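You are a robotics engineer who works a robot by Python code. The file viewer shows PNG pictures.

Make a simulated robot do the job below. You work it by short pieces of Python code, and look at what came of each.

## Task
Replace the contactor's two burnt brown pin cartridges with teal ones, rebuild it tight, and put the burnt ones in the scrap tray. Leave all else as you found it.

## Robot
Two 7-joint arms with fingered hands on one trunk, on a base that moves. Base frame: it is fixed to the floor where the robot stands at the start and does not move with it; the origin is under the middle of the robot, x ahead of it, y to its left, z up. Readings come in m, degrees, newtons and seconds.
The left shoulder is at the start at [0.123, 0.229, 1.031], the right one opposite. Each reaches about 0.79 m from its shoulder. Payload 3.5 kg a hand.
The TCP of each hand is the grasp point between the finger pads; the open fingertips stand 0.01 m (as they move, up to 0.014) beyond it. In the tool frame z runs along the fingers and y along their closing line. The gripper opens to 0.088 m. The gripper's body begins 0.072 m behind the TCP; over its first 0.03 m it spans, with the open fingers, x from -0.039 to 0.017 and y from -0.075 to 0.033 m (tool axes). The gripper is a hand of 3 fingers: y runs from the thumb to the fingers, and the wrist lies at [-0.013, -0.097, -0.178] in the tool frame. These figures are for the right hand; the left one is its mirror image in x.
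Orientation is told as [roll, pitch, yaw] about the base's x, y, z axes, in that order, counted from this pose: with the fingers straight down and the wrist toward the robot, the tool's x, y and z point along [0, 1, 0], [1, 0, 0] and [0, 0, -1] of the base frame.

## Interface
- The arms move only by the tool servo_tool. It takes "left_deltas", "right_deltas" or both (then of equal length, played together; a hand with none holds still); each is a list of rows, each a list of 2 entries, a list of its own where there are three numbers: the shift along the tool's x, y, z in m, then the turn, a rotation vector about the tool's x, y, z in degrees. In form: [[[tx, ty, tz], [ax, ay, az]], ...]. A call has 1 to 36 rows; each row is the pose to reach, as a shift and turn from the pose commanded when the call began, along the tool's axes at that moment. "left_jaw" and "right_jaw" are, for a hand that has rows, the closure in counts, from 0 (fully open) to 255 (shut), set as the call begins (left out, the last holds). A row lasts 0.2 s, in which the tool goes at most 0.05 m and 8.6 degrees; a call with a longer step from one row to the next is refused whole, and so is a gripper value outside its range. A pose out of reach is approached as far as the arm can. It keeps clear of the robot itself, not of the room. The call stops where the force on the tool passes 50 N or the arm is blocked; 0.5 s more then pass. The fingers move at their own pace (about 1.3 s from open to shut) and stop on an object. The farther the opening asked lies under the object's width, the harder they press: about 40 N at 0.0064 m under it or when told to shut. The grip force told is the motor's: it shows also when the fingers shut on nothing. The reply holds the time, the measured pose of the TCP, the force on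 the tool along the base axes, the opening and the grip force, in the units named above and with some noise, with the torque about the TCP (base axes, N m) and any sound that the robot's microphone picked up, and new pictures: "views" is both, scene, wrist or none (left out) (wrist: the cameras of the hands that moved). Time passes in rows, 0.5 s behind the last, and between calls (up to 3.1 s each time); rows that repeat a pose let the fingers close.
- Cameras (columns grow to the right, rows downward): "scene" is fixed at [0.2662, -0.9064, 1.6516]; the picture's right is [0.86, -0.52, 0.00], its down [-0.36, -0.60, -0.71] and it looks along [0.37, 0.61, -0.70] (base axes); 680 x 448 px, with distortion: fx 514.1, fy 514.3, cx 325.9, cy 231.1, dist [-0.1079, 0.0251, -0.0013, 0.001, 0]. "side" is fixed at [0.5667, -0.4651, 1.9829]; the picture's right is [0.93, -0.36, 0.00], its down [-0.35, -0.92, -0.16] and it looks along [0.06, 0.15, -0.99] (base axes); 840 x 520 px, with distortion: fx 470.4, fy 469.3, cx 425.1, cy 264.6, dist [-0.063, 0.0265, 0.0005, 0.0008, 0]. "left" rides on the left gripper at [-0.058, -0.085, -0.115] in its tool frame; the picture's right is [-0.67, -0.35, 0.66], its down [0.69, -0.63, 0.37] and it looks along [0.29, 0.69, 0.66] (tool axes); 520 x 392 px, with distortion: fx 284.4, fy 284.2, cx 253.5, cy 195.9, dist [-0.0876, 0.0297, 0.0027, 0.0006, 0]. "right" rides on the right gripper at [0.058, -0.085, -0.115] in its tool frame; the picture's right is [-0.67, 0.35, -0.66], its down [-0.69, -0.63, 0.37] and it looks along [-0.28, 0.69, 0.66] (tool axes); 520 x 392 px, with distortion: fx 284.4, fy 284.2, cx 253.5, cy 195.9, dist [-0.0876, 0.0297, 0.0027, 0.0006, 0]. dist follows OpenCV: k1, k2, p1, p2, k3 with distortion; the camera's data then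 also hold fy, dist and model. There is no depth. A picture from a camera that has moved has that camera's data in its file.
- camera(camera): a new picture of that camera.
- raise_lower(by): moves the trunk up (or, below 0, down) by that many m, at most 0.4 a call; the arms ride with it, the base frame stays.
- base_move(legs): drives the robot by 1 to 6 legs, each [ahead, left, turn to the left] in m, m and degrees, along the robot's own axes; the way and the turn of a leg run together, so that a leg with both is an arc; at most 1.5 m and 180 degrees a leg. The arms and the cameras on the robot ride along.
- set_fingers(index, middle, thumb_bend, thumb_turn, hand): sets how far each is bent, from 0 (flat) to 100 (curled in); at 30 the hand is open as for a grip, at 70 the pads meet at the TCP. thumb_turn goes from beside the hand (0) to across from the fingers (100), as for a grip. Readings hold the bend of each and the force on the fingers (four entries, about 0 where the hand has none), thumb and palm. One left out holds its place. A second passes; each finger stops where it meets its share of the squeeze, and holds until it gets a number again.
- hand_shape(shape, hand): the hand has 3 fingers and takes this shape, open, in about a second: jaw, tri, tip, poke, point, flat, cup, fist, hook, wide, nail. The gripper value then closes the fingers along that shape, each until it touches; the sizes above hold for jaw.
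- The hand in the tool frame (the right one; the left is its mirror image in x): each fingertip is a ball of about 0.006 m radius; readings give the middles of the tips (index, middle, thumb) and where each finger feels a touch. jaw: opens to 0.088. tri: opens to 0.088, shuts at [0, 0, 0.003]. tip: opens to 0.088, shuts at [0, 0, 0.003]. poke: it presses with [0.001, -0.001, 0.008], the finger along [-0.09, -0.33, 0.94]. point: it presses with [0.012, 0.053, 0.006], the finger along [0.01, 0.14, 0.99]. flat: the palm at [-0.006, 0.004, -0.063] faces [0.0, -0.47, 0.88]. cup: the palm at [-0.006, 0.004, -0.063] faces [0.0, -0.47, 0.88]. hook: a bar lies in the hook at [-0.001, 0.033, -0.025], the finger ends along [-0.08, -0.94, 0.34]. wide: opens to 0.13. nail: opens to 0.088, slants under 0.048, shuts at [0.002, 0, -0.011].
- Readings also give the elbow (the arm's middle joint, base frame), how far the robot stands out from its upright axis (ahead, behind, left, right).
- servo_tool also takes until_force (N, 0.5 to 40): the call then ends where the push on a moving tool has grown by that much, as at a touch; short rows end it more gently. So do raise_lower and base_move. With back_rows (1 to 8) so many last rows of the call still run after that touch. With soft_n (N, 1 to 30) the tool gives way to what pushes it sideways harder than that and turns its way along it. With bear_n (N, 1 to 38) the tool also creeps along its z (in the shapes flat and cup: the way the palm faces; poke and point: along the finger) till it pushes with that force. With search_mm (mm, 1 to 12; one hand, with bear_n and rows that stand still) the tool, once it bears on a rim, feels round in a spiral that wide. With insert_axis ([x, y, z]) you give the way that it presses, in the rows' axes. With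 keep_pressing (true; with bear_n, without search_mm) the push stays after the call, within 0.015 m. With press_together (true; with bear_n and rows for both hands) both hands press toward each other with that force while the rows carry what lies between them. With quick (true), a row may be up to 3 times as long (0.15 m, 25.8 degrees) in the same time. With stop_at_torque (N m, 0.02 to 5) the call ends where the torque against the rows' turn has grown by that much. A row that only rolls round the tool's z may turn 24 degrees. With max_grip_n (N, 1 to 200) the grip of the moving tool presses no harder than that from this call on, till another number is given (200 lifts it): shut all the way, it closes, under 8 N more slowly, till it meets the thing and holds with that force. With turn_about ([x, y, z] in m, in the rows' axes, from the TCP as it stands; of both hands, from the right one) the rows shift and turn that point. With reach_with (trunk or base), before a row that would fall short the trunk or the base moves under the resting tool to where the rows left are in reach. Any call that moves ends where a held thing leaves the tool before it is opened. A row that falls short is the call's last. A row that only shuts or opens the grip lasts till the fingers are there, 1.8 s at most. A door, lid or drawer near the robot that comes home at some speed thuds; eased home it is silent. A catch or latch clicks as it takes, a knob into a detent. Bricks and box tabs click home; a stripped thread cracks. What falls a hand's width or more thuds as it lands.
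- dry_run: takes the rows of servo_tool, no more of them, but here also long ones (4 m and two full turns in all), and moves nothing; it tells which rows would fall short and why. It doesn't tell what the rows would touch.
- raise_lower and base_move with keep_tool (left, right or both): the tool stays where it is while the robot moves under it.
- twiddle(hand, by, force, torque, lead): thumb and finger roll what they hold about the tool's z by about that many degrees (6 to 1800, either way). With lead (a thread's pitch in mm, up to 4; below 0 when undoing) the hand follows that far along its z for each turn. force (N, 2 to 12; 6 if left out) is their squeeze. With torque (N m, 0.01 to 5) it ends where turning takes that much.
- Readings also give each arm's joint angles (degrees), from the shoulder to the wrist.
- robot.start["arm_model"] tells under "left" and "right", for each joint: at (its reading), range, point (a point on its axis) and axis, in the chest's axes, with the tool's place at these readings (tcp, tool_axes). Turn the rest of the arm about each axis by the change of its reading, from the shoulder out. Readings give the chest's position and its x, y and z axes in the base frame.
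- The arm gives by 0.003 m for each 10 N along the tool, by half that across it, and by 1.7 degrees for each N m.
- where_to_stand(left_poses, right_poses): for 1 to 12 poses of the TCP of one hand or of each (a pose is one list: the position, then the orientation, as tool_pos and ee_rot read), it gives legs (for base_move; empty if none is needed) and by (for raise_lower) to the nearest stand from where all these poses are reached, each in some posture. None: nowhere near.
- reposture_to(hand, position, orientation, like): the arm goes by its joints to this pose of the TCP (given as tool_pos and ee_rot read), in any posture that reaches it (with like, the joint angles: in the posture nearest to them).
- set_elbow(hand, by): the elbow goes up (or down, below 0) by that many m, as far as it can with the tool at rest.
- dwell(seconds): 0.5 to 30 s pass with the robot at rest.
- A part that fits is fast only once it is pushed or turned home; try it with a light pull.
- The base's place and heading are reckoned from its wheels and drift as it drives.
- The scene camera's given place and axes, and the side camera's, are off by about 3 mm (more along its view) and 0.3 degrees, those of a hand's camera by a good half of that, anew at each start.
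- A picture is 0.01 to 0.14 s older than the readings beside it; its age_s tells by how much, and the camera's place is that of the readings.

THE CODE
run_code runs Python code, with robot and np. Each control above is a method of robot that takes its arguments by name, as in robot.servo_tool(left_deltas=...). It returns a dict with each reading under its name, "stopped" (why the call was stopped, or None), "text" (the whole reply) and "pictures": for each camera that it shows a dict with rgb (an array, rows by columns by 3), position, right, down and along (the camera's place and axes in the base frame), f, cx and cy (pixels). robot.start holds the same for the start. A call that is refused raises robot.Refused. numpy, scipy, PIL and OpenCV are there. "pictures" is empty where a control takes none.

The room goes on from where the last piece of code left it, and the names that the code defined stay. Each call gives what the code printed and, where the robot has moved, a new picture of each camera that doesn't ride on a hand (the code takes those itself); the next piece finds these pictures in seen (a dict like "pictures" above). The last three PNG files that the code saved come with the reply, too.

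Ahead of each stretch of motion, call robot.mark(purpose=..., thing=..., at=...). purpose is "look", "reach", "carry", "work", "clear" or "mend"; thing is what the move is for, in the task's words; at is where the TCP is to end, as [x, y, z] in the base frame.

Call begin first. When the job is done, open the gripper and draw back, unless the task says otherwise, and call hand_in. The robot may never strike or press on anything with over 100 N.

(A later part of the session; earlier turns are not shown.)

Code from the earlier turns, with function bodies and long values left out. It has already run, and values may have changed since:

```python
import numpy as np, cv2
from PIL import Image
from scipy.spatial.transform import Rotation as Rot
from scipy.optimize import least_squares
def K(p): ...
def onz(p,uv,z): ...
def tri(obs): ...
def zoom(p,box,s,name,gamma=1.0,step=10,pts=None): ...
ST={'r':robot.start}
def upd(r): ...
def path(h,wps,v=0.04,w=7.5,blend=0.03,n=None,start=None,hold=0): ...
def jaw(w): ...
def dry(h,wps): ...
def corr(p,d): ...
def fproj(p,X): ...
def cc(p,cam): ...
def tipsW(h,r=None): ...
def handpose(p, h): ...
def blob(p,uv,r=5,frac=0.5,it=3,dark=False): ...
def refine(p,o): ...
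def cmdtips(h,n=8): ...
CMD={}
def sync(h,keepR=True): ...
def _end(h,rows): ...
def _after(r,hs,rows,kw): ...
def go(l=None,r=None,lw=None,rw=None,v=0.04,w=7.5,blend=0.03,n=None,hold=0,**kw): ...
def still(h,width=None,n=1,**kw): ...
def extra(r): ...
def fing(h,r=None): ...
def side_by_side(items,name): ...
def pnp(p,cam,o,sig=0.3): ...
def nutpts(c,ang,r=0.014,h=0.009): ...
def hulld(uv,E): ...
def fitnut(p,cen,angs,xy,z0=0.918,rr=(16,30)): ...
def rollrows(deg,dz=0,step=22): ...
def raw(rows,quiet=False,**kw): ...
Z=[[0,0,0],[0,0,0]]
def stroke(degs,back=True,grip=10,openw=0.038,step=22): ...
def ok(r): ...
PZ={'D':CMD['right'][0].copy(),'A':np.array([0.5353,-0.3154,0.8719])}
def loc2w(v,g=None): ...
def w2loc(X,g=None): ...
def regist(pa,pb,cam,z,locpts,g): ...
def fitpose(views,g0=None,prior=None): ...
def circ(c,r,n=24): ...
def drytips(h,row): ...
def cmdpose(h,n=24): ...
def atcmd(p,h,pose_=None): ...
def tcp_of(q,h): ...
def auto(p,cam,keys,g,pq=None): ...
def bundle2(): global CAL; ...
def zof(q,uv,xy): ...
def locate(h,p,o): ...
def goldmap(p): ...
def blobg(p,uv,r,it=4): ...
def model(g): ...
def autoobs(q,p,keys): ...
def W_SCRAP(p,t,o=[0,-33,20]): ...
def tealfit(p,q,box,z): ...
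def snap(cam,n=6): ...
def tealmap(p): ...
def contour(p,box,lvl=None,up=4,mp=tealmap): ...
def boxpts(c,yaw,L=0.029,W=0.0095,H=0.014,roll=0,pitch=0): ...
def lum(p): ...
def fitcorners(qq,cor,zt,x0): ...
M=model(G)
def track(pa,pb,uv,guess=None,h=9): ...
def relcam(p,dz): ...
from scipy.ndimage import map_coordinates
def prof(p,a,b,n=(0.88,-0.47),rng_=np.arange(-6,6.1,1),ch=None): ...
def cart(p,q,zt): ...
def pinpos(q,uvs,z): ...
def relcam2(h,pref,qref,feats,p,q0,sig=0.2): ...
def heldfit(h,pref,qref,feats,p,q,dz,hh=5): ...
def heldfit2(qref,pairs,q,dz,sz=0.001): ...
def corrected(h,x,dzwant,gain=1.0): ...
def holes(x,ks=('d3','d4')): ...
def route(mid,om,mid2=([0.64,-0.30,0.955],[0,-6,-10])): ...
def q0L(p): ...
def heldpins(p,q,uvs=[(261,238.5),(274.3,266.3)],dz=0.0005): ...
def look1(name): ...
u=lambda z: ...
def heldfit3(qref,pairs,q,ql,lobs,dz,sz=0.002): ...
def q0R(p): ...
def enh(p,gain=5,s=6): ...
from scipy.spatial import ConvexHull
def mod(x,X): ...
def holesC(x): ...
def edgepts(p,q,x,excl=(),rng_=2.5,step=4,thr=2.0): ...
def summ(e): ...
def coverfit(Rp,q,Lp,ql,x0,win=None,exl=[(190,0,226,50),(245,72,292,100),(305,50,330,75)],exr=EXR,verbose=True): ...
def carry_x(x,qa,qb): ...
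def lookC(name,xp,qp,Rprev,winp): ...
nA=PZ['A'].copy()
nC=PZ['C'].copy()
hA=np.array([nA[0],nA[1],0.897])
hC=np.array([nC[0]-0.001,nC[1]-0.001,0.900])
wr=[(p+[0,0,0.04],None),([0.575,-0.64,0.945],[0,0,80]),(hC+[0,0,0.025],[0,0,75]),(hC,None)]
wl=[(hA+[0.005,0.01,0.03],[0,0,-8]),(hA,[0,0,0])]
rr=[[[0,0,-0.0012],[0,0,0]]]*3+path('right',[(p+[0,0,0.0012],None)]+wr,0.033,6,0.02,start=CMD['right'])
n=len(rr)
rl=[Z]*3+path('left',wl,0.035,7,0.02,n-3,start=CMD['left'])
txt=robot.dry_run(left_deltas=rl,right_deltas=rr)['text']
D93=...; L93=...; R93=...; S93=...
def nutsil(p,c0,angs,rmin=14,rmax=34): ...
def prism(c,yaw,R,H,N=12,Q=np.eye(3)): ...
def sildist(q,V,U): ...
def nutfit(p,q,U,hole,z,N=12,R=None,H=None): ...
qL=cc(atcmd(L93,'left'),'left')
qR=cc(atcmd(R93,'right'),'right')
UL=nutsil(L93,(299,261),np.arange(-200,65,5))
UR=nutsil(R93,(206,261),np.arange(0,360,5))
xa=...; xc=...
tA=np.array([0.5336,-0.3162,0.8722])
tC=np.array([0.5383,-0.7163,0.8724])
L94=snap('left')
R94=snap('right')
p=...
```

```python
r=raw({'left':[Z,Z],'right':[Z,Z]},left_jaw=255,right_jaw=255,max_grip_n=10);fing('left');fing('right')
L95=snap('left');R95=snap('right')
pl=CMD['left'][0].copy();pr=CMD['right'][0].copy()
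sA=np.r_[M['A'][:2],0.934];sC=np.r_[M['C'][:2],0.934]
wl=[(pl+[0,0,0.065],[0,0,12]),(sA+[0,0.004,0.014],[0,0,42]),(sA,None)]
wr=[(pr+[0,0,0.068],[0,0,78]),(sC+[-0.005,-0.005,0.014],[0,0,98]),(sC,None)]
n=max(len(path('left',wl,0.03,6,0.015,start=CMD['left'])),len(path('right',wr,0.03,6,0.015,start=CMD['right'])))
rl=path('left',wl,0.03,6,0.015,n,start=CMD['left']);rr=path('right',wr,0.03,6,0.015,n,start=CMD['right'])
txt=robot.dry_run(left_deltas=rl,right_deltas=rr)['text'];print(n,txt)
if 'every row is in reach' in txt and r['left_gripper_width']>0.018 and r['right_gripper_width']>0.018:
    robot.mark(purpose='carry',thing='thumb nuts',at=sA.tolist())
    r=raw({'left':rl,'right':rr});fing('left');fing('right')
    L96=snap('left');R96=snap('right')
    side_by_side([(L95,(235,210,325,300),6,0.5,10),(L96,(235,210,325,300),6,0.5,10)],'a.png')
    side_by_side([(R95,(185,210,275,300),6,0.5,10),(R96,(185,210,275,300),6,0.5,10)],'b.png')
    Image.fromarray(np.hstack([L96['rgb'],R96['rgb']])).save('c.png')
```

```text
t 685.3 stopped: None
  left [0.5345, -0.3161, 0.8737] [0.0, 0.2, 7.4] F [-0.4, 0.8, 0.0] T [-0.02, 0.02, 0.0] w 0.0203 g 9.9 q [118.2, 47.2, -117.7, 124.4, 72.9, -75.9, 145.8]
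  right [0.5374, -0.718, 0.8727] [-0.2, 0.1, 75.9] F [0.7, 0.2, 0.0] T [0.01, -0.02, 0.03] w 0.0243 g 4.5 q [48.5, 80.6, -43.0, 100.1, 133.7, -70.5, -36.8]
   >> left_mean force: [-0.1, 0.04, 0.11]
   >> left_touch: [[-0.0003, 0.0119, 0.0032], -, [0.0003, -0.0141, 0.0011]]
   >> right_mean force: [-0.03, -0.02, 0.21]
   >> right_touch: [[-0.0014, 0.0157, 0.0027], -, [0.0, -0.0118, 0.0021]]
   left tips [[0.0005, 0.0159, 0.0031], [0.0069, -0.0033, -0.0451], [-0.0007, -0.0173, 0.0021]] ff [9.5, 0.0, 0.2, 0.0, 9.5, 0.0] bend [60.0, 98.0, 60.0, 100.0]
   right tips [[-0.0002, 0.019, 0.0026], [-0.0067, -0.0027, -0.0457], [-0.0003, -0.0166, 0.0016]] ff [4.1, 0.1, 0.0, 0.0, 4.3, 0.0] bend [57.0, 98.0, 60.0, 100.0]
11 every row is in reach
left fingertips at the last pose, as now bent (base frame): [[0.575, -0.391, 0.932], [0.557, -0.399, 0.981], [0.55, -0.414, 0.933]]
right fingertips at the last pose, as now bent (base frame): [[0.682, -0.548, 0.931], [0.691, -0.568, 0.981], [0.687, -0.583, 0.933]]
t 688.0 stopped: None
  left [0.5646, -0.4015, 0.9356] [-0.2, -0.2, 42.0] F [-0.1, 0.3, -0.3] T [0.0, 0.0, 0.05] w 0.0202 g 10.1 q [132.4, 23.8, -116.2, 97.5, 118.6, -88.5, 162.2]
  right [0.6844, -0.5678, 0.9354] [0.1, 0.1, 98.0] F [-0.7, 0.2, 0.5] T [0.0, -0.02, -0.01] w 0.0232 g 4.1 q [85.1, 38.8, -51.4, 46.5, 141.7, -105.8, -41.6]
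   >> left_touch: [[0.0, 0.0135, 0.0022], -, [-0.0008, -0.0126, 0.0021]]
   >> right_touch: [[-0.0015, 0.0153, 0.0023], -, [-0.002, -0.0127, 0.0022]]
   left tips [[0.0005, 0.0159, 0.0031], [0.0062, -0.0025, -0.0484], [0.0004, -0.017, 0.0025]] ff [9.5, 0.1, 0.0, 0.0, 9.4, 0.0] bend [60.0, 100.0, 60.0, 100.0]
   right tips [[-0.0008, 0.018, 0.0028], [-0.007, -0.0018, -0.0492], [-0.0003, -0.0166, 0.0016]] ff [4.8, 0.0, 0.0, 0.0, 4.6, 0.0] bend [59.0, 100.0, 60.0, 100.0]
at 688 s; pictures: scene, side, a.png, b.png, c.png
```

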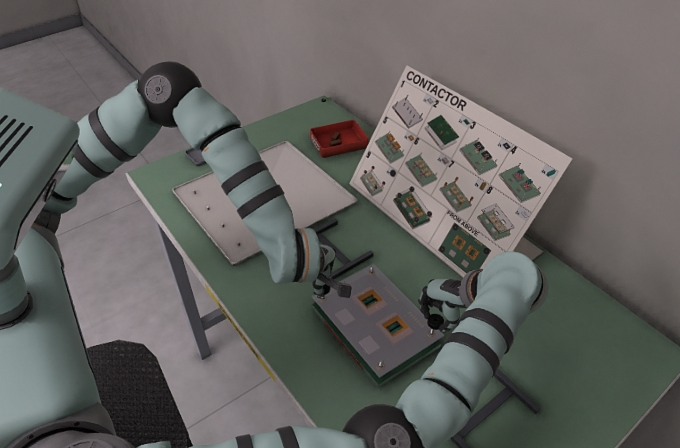

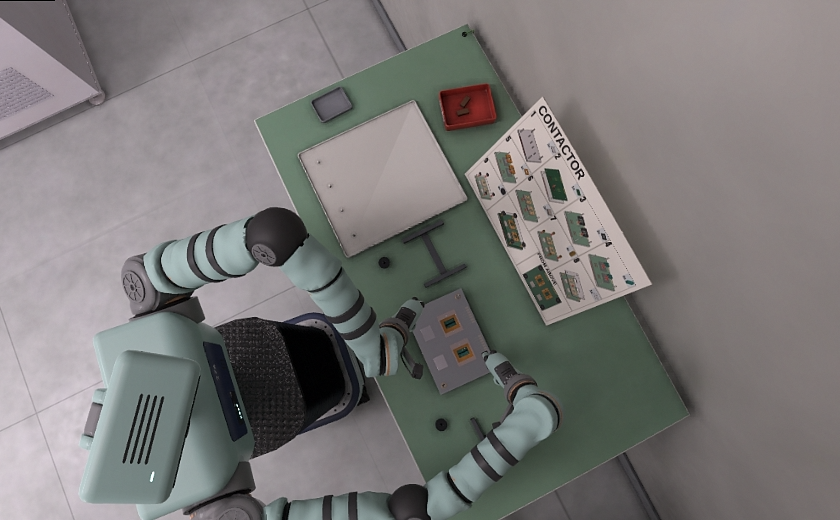

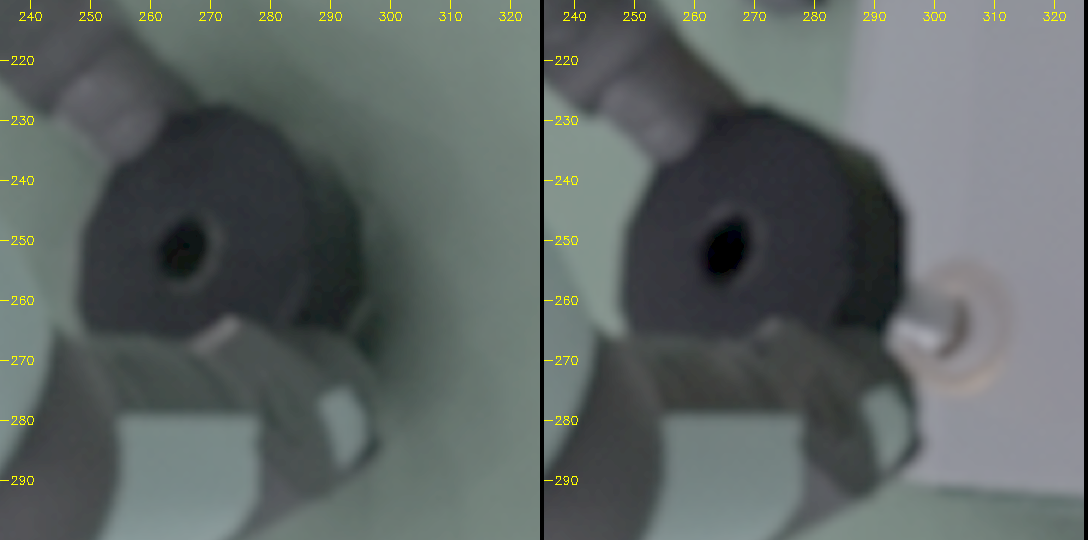

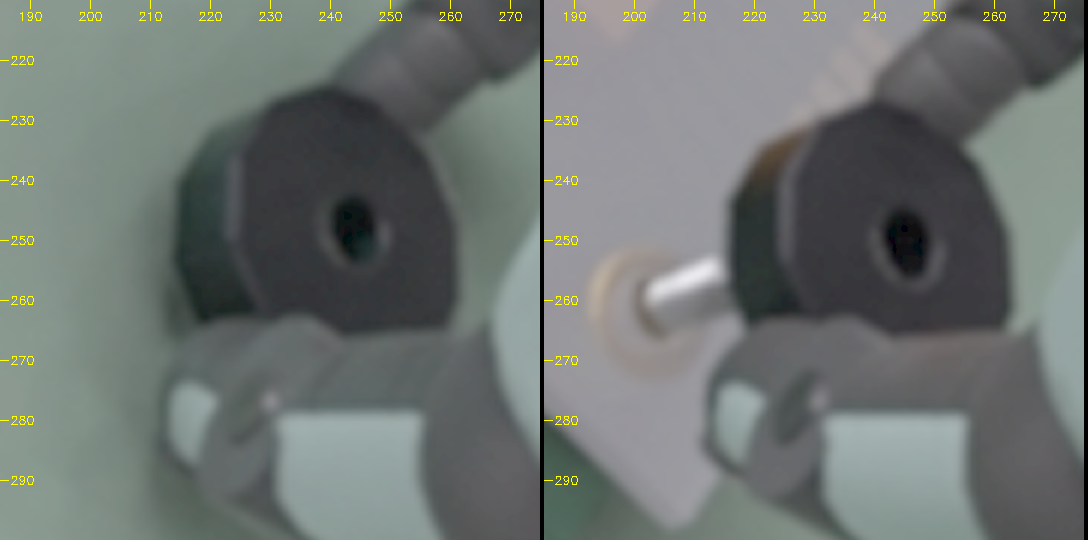

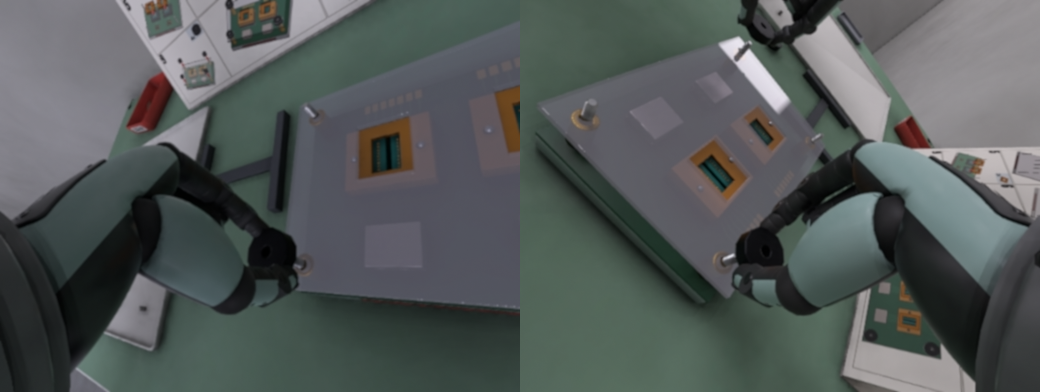

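```python
side_by_side([(L96,(285,248,322,282),14,0.8,5),(R96,(186,245,223,279),14,0.8,5)],'a.png')
zoom(L96,(280,60,520,320),4,'b.png',0.8,20,pts=fproj(q0L(L96),np.array([M[k] for k in M])))
zoom(R96,(0,20,320,320),3,'c.png',0.8,20,pts=fproj(q0R(R96),np.array([M[k] for k in M])))
```

```text
at 688 s; pictures: a.png, b.png, c.png
```

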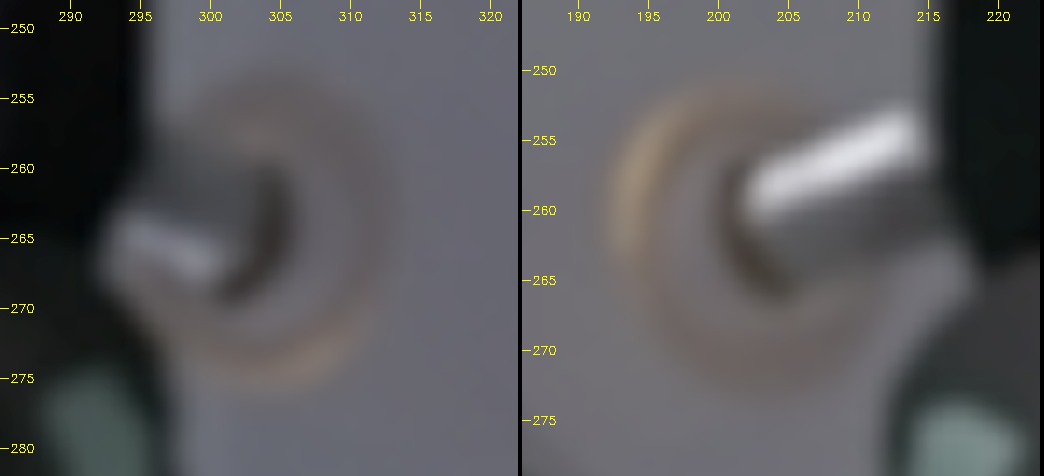

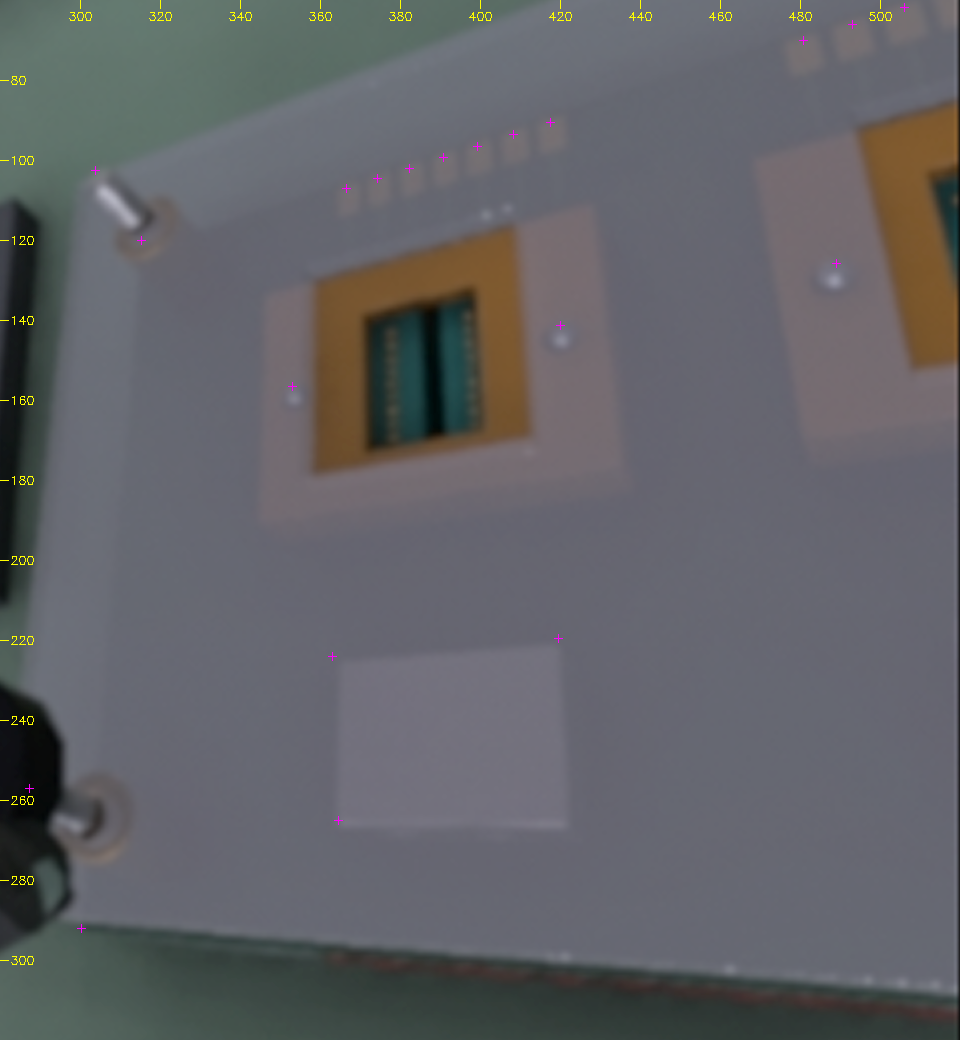

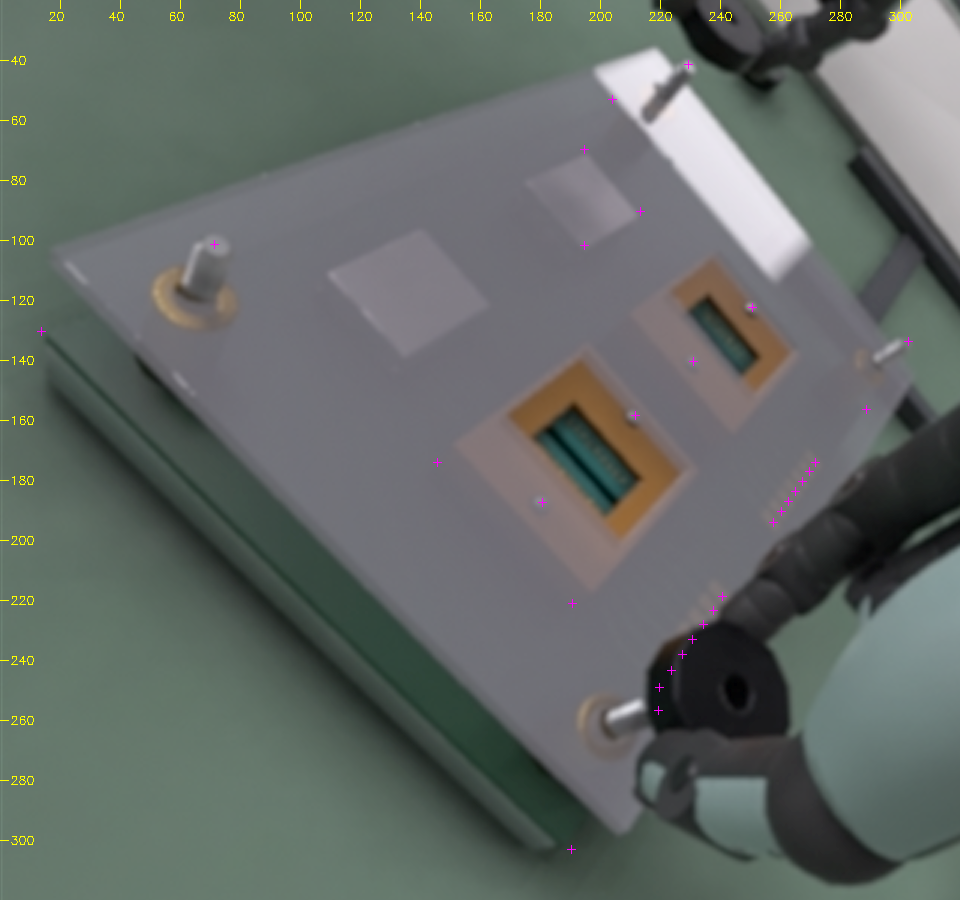

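```python
for k in 'ABCD': M['r'+k]=np.r_[M[k][:2],0.900]
qa,e,b=locate('left',L96,{'rA':(303.5,264.6),'B':(305.3,105.5),'d1':(353.3,159),'d2':(420,144.5),'d3':(488.3,129.3),'sh1':(364.3,225.3),'sh2':(420,221)})
qc,e2,b2=locate('right',R96,{'rC':(202.2,262.3),'D':(71.5,101.5),'A':(228.7,42),'B':(301,133.7),'d4':(180,187.3),'d3':(211,158.5),'d1':(250,122)})
def nutoff(h,q,hole,k,ring,dzs=(0.0008,0.0018,0.0028)):
    tc,Rr=tcp_of(q,h);st=onz(q,ring,0.900)
    for dz in dzs:
        X=onz(q,hole,tc[2]+dz);print(h,dz,'in tool',((X-tc)@Rr).round(4),'nut-stud',(X-st)[:2].round(4))
nutoff('left',qa,(265.3,251.8),'A',(303.5,264.6));nutoff('right',qc,(245.3,250.3),'C',(202.2,262.3))
# the left nut as the right camera sees it, and the right nut in the scene camera
S96=snap('scene',12)
side_by_side([(R96,(205,0,275,65),9,0.6,5),(S96,(415,305,450,345),14,0.6,5)],'a.png')
```

```text
pnp [-0.0013 -0.0009 -0.0018  0.0026  0.0002  0.0011] 0.67
true-cmd [ 0.0004 -0.0003  0.0025] [-0.02 -0.07 41.86]
pnp [ 0.0015  0.0003 -0.0004 -0.0014  0.0007 -0.0016] 1.01
true-cmd [0.0013 0.0001 0.0011] [-0.12  0.05 97.99]
left 0.0008 in tool [ 0.0013 -0.0009 -0.0008] nut-stud [-0.0008  0.0002]
left 0.0018 in tool [ 0.0008 -0.0016 -0.0018] nut-stud [-0.001  -0.0007]
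left 0.0028 in tool [ 0.0003 -0.0024 -0.0028] nut-stud [-0.0012 -0.0016]
right 0.0008 in tool [-0.0023  0.0014 -0.0008] nut-stud [0.0037 0.0026]
right 0.0018 in tool [-0.0018  0.0006 -0.0018] nut-stud [0.0033 0.0018]
right 0.0028 in tool [-0.0012 -0.0001 -0.0028] nut-stud [0.0029 0.001 ]
at 688 s; pictures: a.png
```

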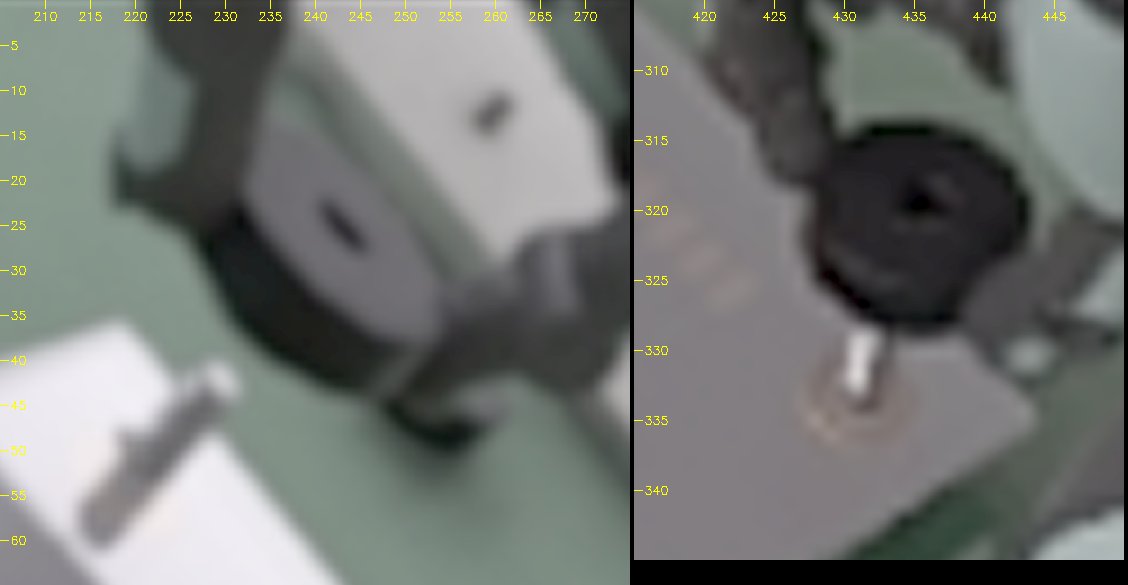

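```python
dA=np.array([229,42.3])-fproj(qc,M['A'][None])[0]
X,e=tri([(qa,(265.3,251.8)),(qc,np.array([243,25])-dA)]);print('A',X-M['A'],X[2]-tcp_of(qa,'left')[0][2],e,dA)
qs=cc(S96,'scene');dC=np.array([431.2,334.4])-fproj(qs,M['rC'][None])[0]
X,e=tri([(qc,(245.3,250.3)),(qs,np.array([435.6,319.3])-dC)]);print('C',X-M['C'],X[2]-tcp_of(qc,'right')[0][2],e,dC)
UL=nutsil(L96,(270,252),np.r_[np.arange(-65,20,4),np.arange(150,215,4)]);UR=nutsil(R96,(241,250),np.r_[np.arange(150,260,4),np.arange(-35,25,4)])
def nutfit2(q,h,U,hole):
    tc,Rr=tcp_of(q,h);c0=onz(q,hole,tc[2]+0.0015);best=None
    for y0 in np.arange(0,30,6):
        f=lambda x:np.r_[sildist(q,prism(x[:3],x[3],0.0137,0.0088,12,Rot.from_rotvec(Rr[:,1]*x[4]).as_matrix()),U)/0.4,(fproj(q,x[None,:3])[0]-hole)/0.2,(x[2]-c0[2])/0.001]
        s=least_squares(f,[*c0,y0,0],x_scale=[1e-3,1e-3,1e-3,3,0.03],loss='soft_l1')
        if best is None or s.cost<best.cost:best=s
    print(h,((best.x[:3]-tc)@Rr).round(4),'yaw',round(best.x[3]%30,1),'tilt about pinch',np.degrees(best.x[4]).round(1),'cost',round(best.cost,1));return best.x
nutfit2(qa,'left',UL,np.array([265.3,251.8]));nutfit2(qc,'right',UR,np.array([245.3,250.3]))
```

```text
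A [-0.0009  0.0009  0.021 ] -9.76612723662118e-05 [array([-0., -0.]), array([-0., -0.])] [0.117 0.633]
C [0.0048 0.0033 0.0201] 0.00036463816033005525 [array([2.3, 0.3]), array([-0.3,  0.7])] [0.0825 1.2566]
left [ 0.001  -0.0013 -0.0012] yaw 9.2 tilt about pinch -1.9 cost 2.9
right [-0.0025  0.0014 -0.0003] yaw 6.7 tilt about pinch 0.8 cost 5.2
at 688 s; pictures: none, as the robot has not moved
```

```python
pl=CMD['left'][0]+[0.0006,-0.0003,0];pr=CMD['right'][0]+[-0.0033,-0.0021,0];pl[2]=0.9268;pr[2]=0.9278
r=go(l=[(pl,None)],r=[(pr,None)],n=4)
L97=snap('left');R97=snap('right')
FA=[((305.3,106.5),0.9145),((353.3,159),0.8954),((420,144.5),0.8954),((488.3,129.3),0.8954),((364.3,225.3),0.889),((420,221),0.889),((358.3,178),0.902),((408.5,116.5),0.901),((412.5,169),0.902),((371.5,139),0.895),((421.5,266.5),0.889),((364.5,266.5),0.889)]
FC=[((71.5,101.5),0.9154),((228.7,42.5),0.915),((300,134.5),0.914),((180,187.3),0.8954),((211,158.5),0.8954),((109,111),0.889),((140,96.5),0.889),((135,139),0.889),((169,158),0.904),((207,199.5),0.902),((207,298),0.902),((65,119),0.900)]
qa2=relcam2('left',L96,qa,FA,L97,corr(q0L(L97),np.array([-0.0013,-0.0009,-0.0018,0.0026,0.0002,0.0011])))
qc2=relcam2('right',R96,qc,FC,R97,q0R(R97))
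stA=onz(qa,(303.5,264.6),0.900);stC=onz(qc,(202.2,262.3),0.900)
def nutoff2(h,pref,href,p,q,st,dz):
    hole=track(pref,p,href,h=6);tc,Rr=tcp_of(q,h);X=onz(q,hole,tc[2]+dz);print(h,'hole',hole.round(2),'nut-stud',(X-st)[:2].round(4),'top z',X[2].round(4));return (X-st)[:2]
oa=nutoff2('left',L96,(265.3,251.8),L97,qa2,stA,0.0006);oc=nutoff2('right',R96,(245.3,250.3),R97,qc2,stC,0.001)
side_by_side([(L97,(240,215,320,295),7,0.5,10,fproj(qa2,stA[None])),(R97,(190,215,270,295),7,0.5,10,fproj(qc2,stC[None]))],'a.png')
```

```text
t 689.9 stopped: None
  left [0.5648, -0.4024, 0.9276] [-0.3, -0.1, 41.9] F [-0.5, -0.7, -0.6] T [0.02, 0.01, 0.0] w 0.0202 g 9.9 q [131.6, 23.4, -116.6, 97.3, 117.7, -87.9, 162.5]
  right [0.6804, -0.5684, 0.9291] [0.0, 0.1, 98.0] F [0.3, -0.7, -1.3] T [-0.01, 0.02, 0.02] w 0.0233 g 4.5 q [83.6, 39.9, -51.2, 49.2, 141.0, -104.5, -41.4]
   >> left_touch: [[0.0001, 0.0125, 0.0028], -, [0.0006, -0.013, 0.002]]
   >> right_touch: [[-0.0005, 0.0151, 0.0024], -, [-0.0015, -0.0138, 0.0026]]
   cmd {'left': array([ 0.5637, -0.4025,  0.9268]), 'right': array([ 0.6812, -0.5688,  0.9278])}
tcp [ 0.564  -0.4021  0.9296] [ 0.03 -0.14 41.86] res [0.2 0.2 0.3 0.1 0.2 0.2 0.2 0.3 0.2 0.  0.  0.2]
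tcp [ 0.6817 -0.5689  0.9285] [ 0.17  0.   98.1 ] res [0.5 4.9 0.5 0.3 0.2 0.4 0.2 0.4 0.3 0.1 1.8 0.4]
left hole [265.34 251.74] nut-stud [-0.0002  0.0008] top z 0.9302
right hole [245.3  250.24] nut-stud [-0.0005  0.0001] top z 0.9295
at 690 s; pictures: scene, side, a.png
```

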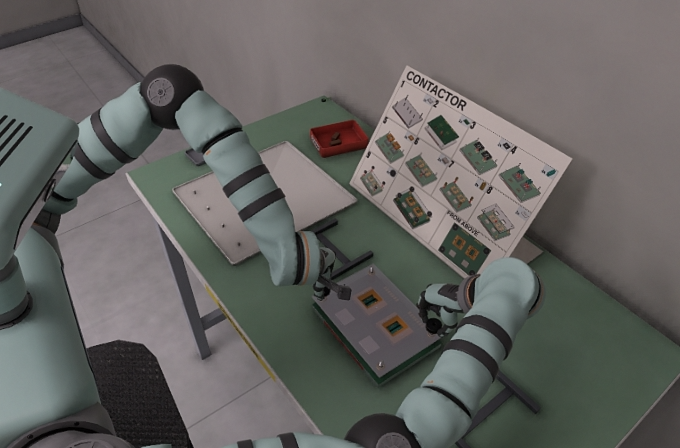

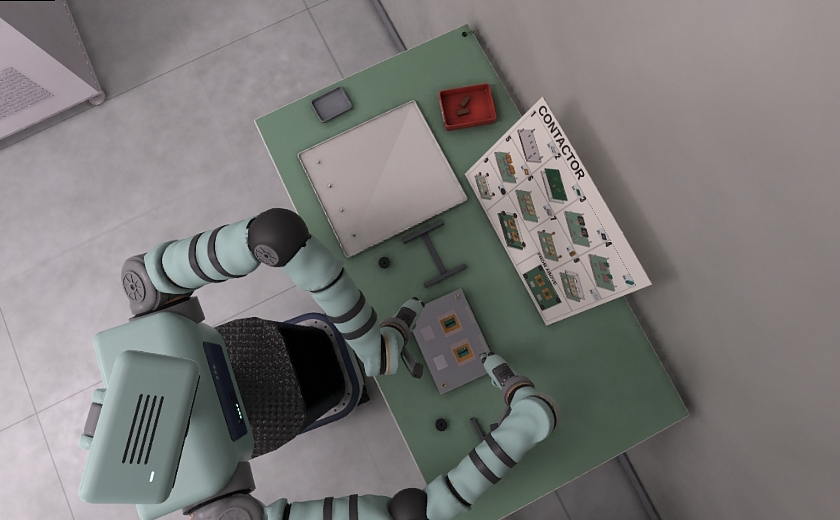

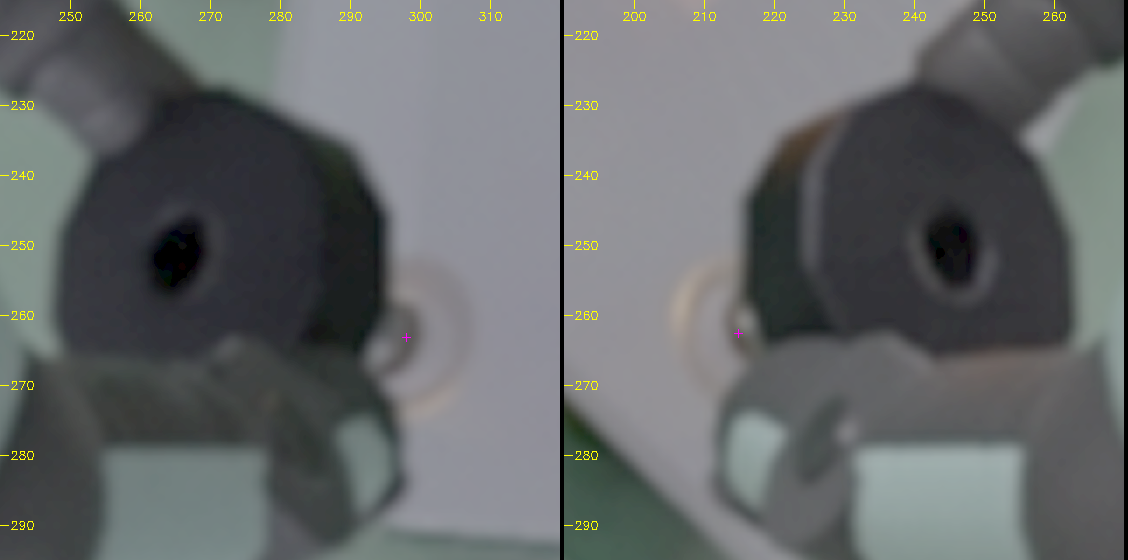

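```python
pl=CMD['left'][0]+[0.0001,-0.0006,-0.0008];pr=CMD['right'][0]+[0.0003,0,-0.0008]
robot.mark(purpose='carry',thing='thumb nuts',at=[pl[0],pl[1],0.917])
r=go(l=[(pl,None),([pl[0],pl[1],0.9152],None)],r=[(pr,None),([pr[0],pr[1],0.917],None)],v=0.0016,blend=0,until_force=2.5)
def lookN(name):
    L=snap('left');R=snap('right');g=globals();g['L'+name]=L;g['R'+name]=R
    qa2=relcam2('left',L96,qa,FA,L,corr(q0L(L),np.array([-0.0013,-0.0009,-0.0018,0.0026,0.0002,0.0011])))
    qc2=relcam2('right',R96,qc,FC,R,q0R(R))
    oa=nutoff2('left',L96,(265.3,251.8),L,qa2,stA,0.0006);oc=nutoff2('right',R96,(245.3,250.3),R,qc2,stC,0.001)
    side_by_side([(L,(240,215,320,295),7,0.5,10),(R,(190,215,270,295),7,0.5,10)],'a.png');fing('left');fing('right');return oa,oc
lookN('98')
```

```text
t 691.9 stopped: stopped in row 8 (left hand): the force on the tool changed by as much as was asked; the commanded pose now lies on the row's line, as far along as the tool got
  left [0.5639, -0.4025, 0.9191] [-0.3, -0.1, 41.9] F [0.7, 0.2, -0.8] T [0.0, 0.0, 0.02] w 0.0201 g 9.9 q [130.8, 22.6, -117.0, 97.1, 116.8, -87.4, 163.1]
  right [0.6831, -0.567, 0.92] [0.0, 0.1, 98.0] F [-1.0, -0.2, -1.6] T [0.05, 0.07, 0.0] w 0.0222 g 5.1 q [83.0, 39.2, -51.1, 48.5, 140.1, -103.9, -42.4]
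   >> left_touch: [[-0.0001, 0.0133, 0.0033], -, [-0.0001, -0.0133, 0.0019]]
   >> right_touch: [[-0.002, 0.0144, 0.0046], -, [-0.0006, -0.0116, 0.0016]]
   >> stopped in row 8 (left hand): the force on the tool changed by as much as was asked; the commanded pose now lies on the row's line, as far along as the tool got
   cmd {'left': array([ 0.5639, -0.4032,  0.9199]), 'right': array([ 0.6814, -0.5689,  0.9207])}
tcp [ 0.5639 -0.4029  0.9207] [-0.04 -0.07 41.77] res [0.  0.2 0.1 0.2 0.3 0.6 0.1 0.1 0.  0.1 0.2 0.2]
tcp [ 0.6827 -0.568   0.9192] [ 0.3  -0.45 97.88] res [ 0.2 13.   1.4  0.3  0.4  0.2  0.6  0.3  0.3  0.7  9.2  0.5]
left hole [265.31 251.42] nut-stud [-0.0002  0.0001] top z 0.9213
right hole [244.62 251.08] nut-stud [0.0004 0.0003] top z 0.9202
   left tips [[0.0005, 0.0159, 0.0031], [0.0062, -0.0025, -0.0484], [0.0004, -0.017, 0.0025]] ff [10.1, 0.1, 0.0, 0.0, 9.2, 0.1] bend [60.0, 100.0, 60.0, 100.0]
   right tips [[0.0009, 0.0181, 0.004], [-0.007, -0.0013, -0.047], [0.0017, -0.0168, 0.0018]] ff [4.2, 0.1, 0.0, 0.2, 4.0, 0.1] bend [59.0, 99.0, 60.0, 100.0]
at 692 s; pictures: scene, side, a.png
```

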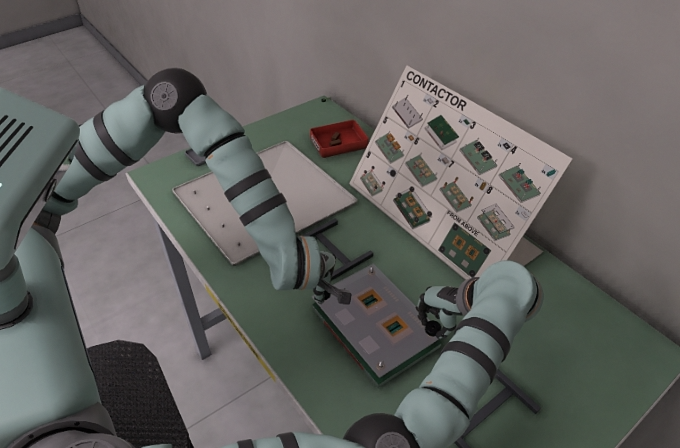

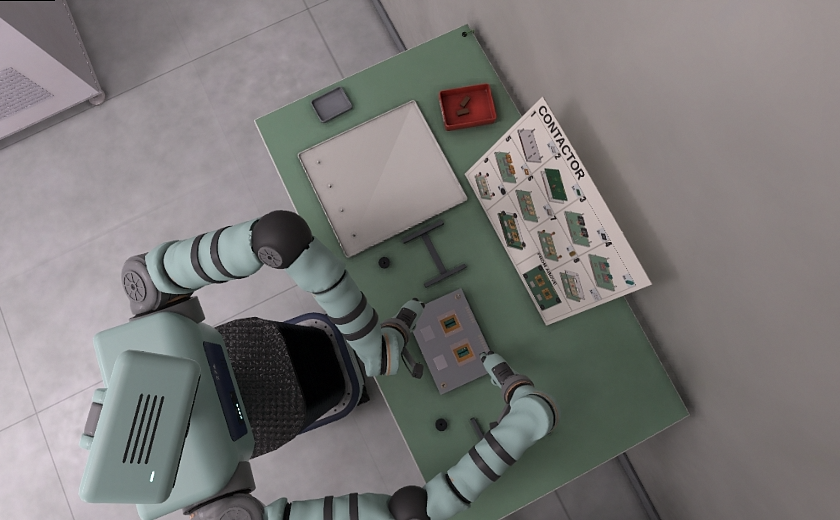

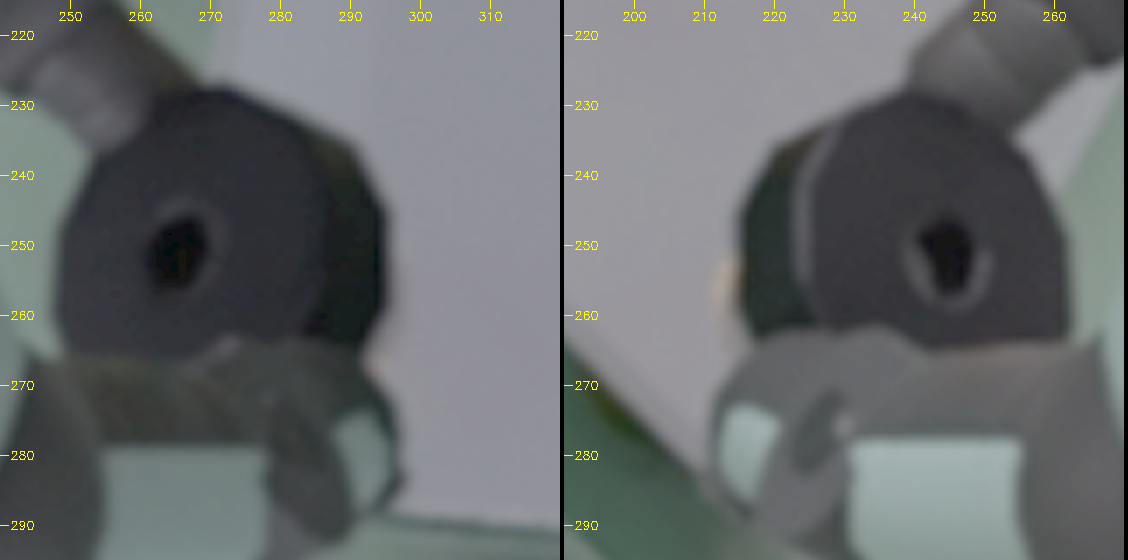

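```python
def turnrows(h,deg,dz=0,d=(0,0),endshift=(0,0),step=21,pre=None):
    """turn by deg (CCW from above +) about tool-xy point d; world dz and world xy endshift spread over the turn"""
    N=max(2,int(np.ceil(abs(deg)/step+0.9)));vel=np.ones(N)
    if N>=4: vel[0]=.55;vel[-1]=.45
    u=np.cumsum(vel)/vel.sum();R=CMD[h][1];d=np.r_[d,0];pre=np.zeros(3) if pre is None else np.array(pre);out=[]
    for s in u:
        Q=Rot.from_euler('z',-deg*s,degrees=True).as_matrix()
        out.append([(d-Q@d+R.T@(pre+np.r_[np.array(endshift)*s,dz*s])).tolist(),[0,0,-deg*s]])
    return out
def prerow(h,v): return [(CMD[h][1].T@np.array(v)).tolist(),[0,0,0]]
rl=[prerow('left',[0,0,-0.0008])]+turnrows('left',-148,-0.0005,(0.001,-0.001),pre=[0,0,-0.0008])
rr=[prerow('right',[0,0,-0.0008])]+turnrows('right',-148,-0.0005,(-0.0016,0.0005),pre=[0,0,-0.0008])
txt=robot.dry_run(left_deltas=rl,right_deltas=rr)['text'];print(len(rl),txt)
if 'every row is in reach' in txt:
    robot.mark(purpose='work',thing='thumb nuts',at=CMD['left'][0].tolist())
    r=raw({'left':rl,'right':rr});fing('left');fing('right')
    L99=snap('left');R99=snap('right')
    side_by_side([(L99,(235,210,325,300),6,0.5,10),(R99,(185,210,275,300),6,0.5,10)],'a.png')
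    Image.fromarray(np.hstack([L99['rgb'],R99['rgb']])).save('c.png')
```

```text
9 every row is in reach
left fingertips at the last pose, as now bent (base frame): [[0.557, -0.419, 0.915], [0.569, -0.403, 0.967], [0.566, -0.387, 0.916]]
right fingertips at the last pose, as now bent (base frame): [[0.696, -0.58, 0.915], [0.677, -0.569, 0.966], [0.673, -0.553, 0.917]]
t 694.2 stopped: None
  left [0.5626, -0.4018, 0.9176] [0.1, -0.2, -106.2] F [1.1, 0.3, 0.8] T [0.01, -0.03, 0.08] w 0.0201 g 9.9 q [94.5, 45.5, -79.5, 87.0, 141.5, -68.2, -36.7]
  right [0.6849, -0.5639, 0.9194] [0.3, -0.3, -50.2] F [6.3, 3.7, -1.3] T [-0.03, -0.01, 0.08] w 0.0218 g 9.9 q [96.6, 40.8, -80.9, 81.2, 98.3, -117.3, 150.1]
   >> left_touch: [[0.0002, 0.0136, 0.0023], -, [0.0014, -0.0127, 0.0028]]
   >> right_touch: [[0.0002, 0.0153, 0.0027], -, [-0.001, -0.0118, 0.0022]]
   left tips [[0.0005, 0.0159, 0.0031], [0.0072, -0.0022, -0.0502], [0.0001, -0.0173, 0.0033]] ff [9.9, 0.0, 0.0, 0.0, 10.2, 0.1] bend [61.0, 100.0, 61.0, 100.0]
   right tips [[0.0011, 0.0171, 0.0034], [-0.0072, -0.0016, -0.0486], [0.0017, -0.0144, 0.0015]] ff [10.9, 0.0, 0.0, 0.1, 8.6, 0.0] bend [59.0, 100.0, 61.0, 100.0]
at 694 s; pictures: scene, side, a.png, c.png
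```

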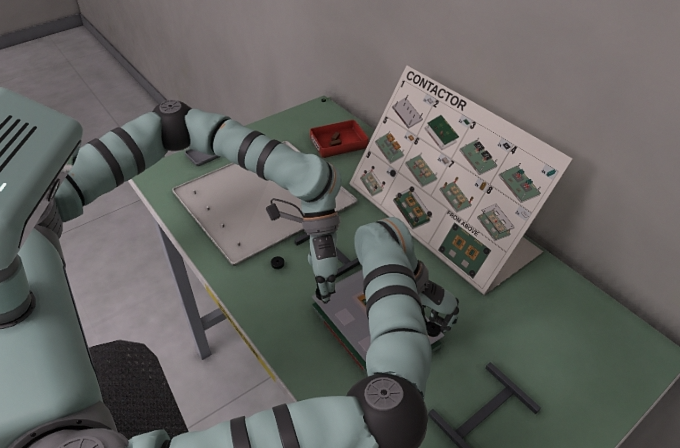

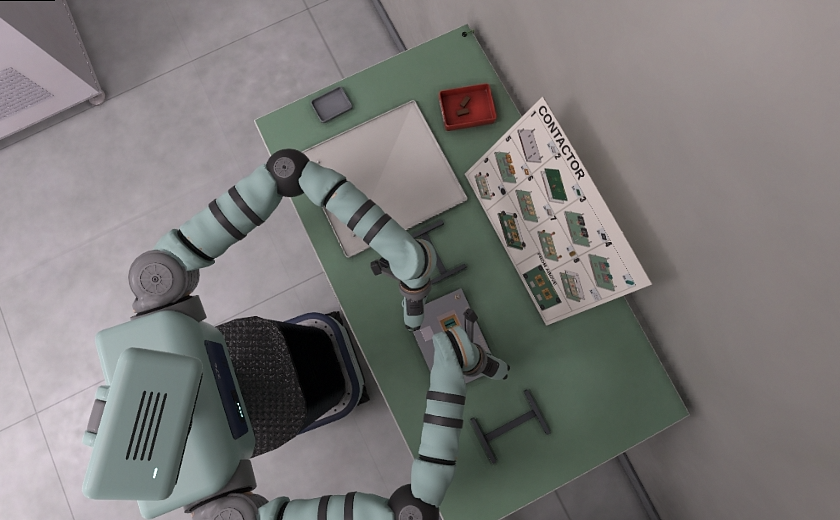

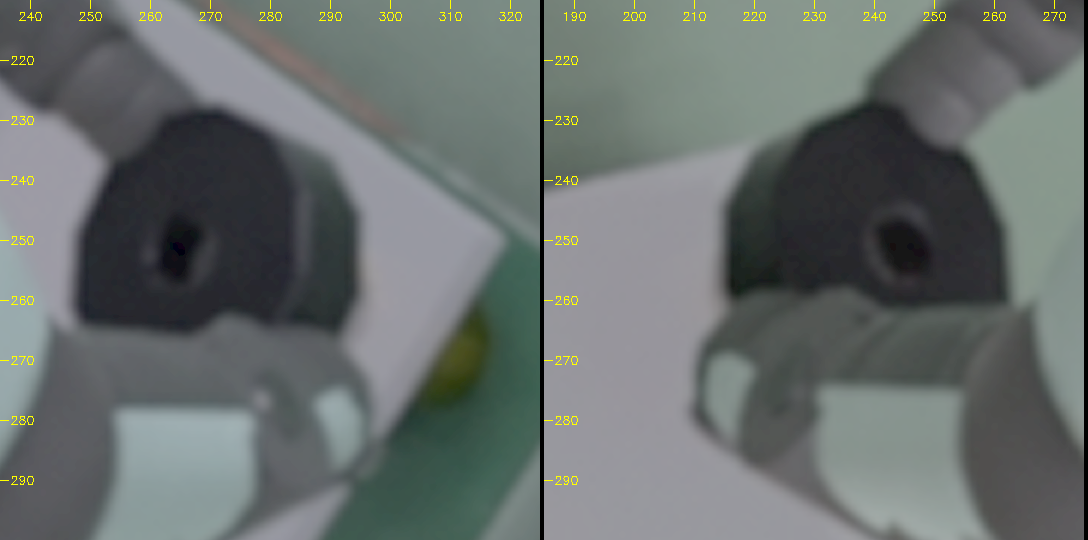

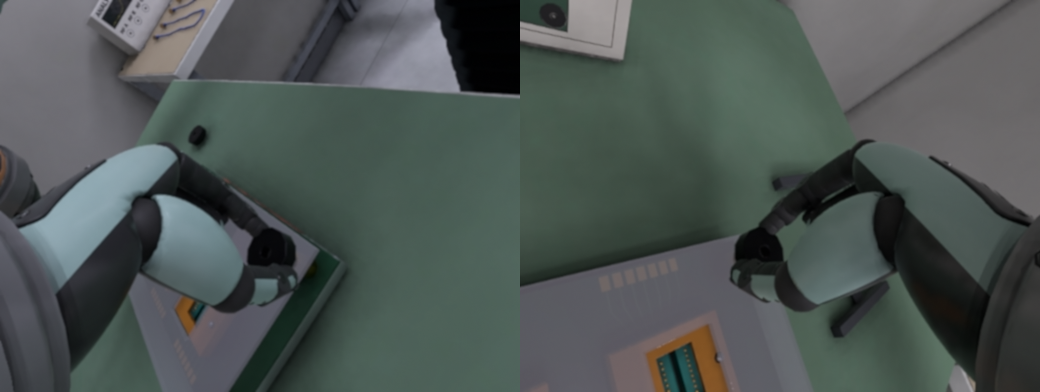

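```python
print(CMD['left'][0],CMD['right'][0])
S99=snap('scene',10);D99=snap('side',10)
for a,b,uvs in((S93,S99,[(311.5,296.5),(312.5,304),(344,307.5),(334.5,314.5),(344,325),(324,321)]),(D93,D99,[(404.5,313),(460,288),(440,394.5),(443,385),(457,296),(438,369)])):
    print([(track(a,b,u,h=5)-u).round(2).tolist() for u in uvs])
side_by_side([(S93,(300,265,450,390),4,0.8,10),(S99,(300,265,450,390),4,0.8,10)],'a.png')
side_by_side([(D93,(395,280,505,400),5,0.8,10),(D99,(395,280,505,400),5,0.8,10)],'b.png')
```

```text
[ 0.5613 -0.4038  0.9186] [ 0.6838 -0.5668  0.9194]
[[-1.82, -0.87], [0.02, 0.06], [0.01, -0.03], [-0.02, 0.02], [-0.02, 0.06], [-0.05, -0.07]]
[[-1.89, 4.11], [0.2, -0.03], [1.0, 2.0], [-1.0, 1.03], [0.0, 0.38], [-2.56, -9.91]]
at 694 s; pictures: a.png, b.png
```

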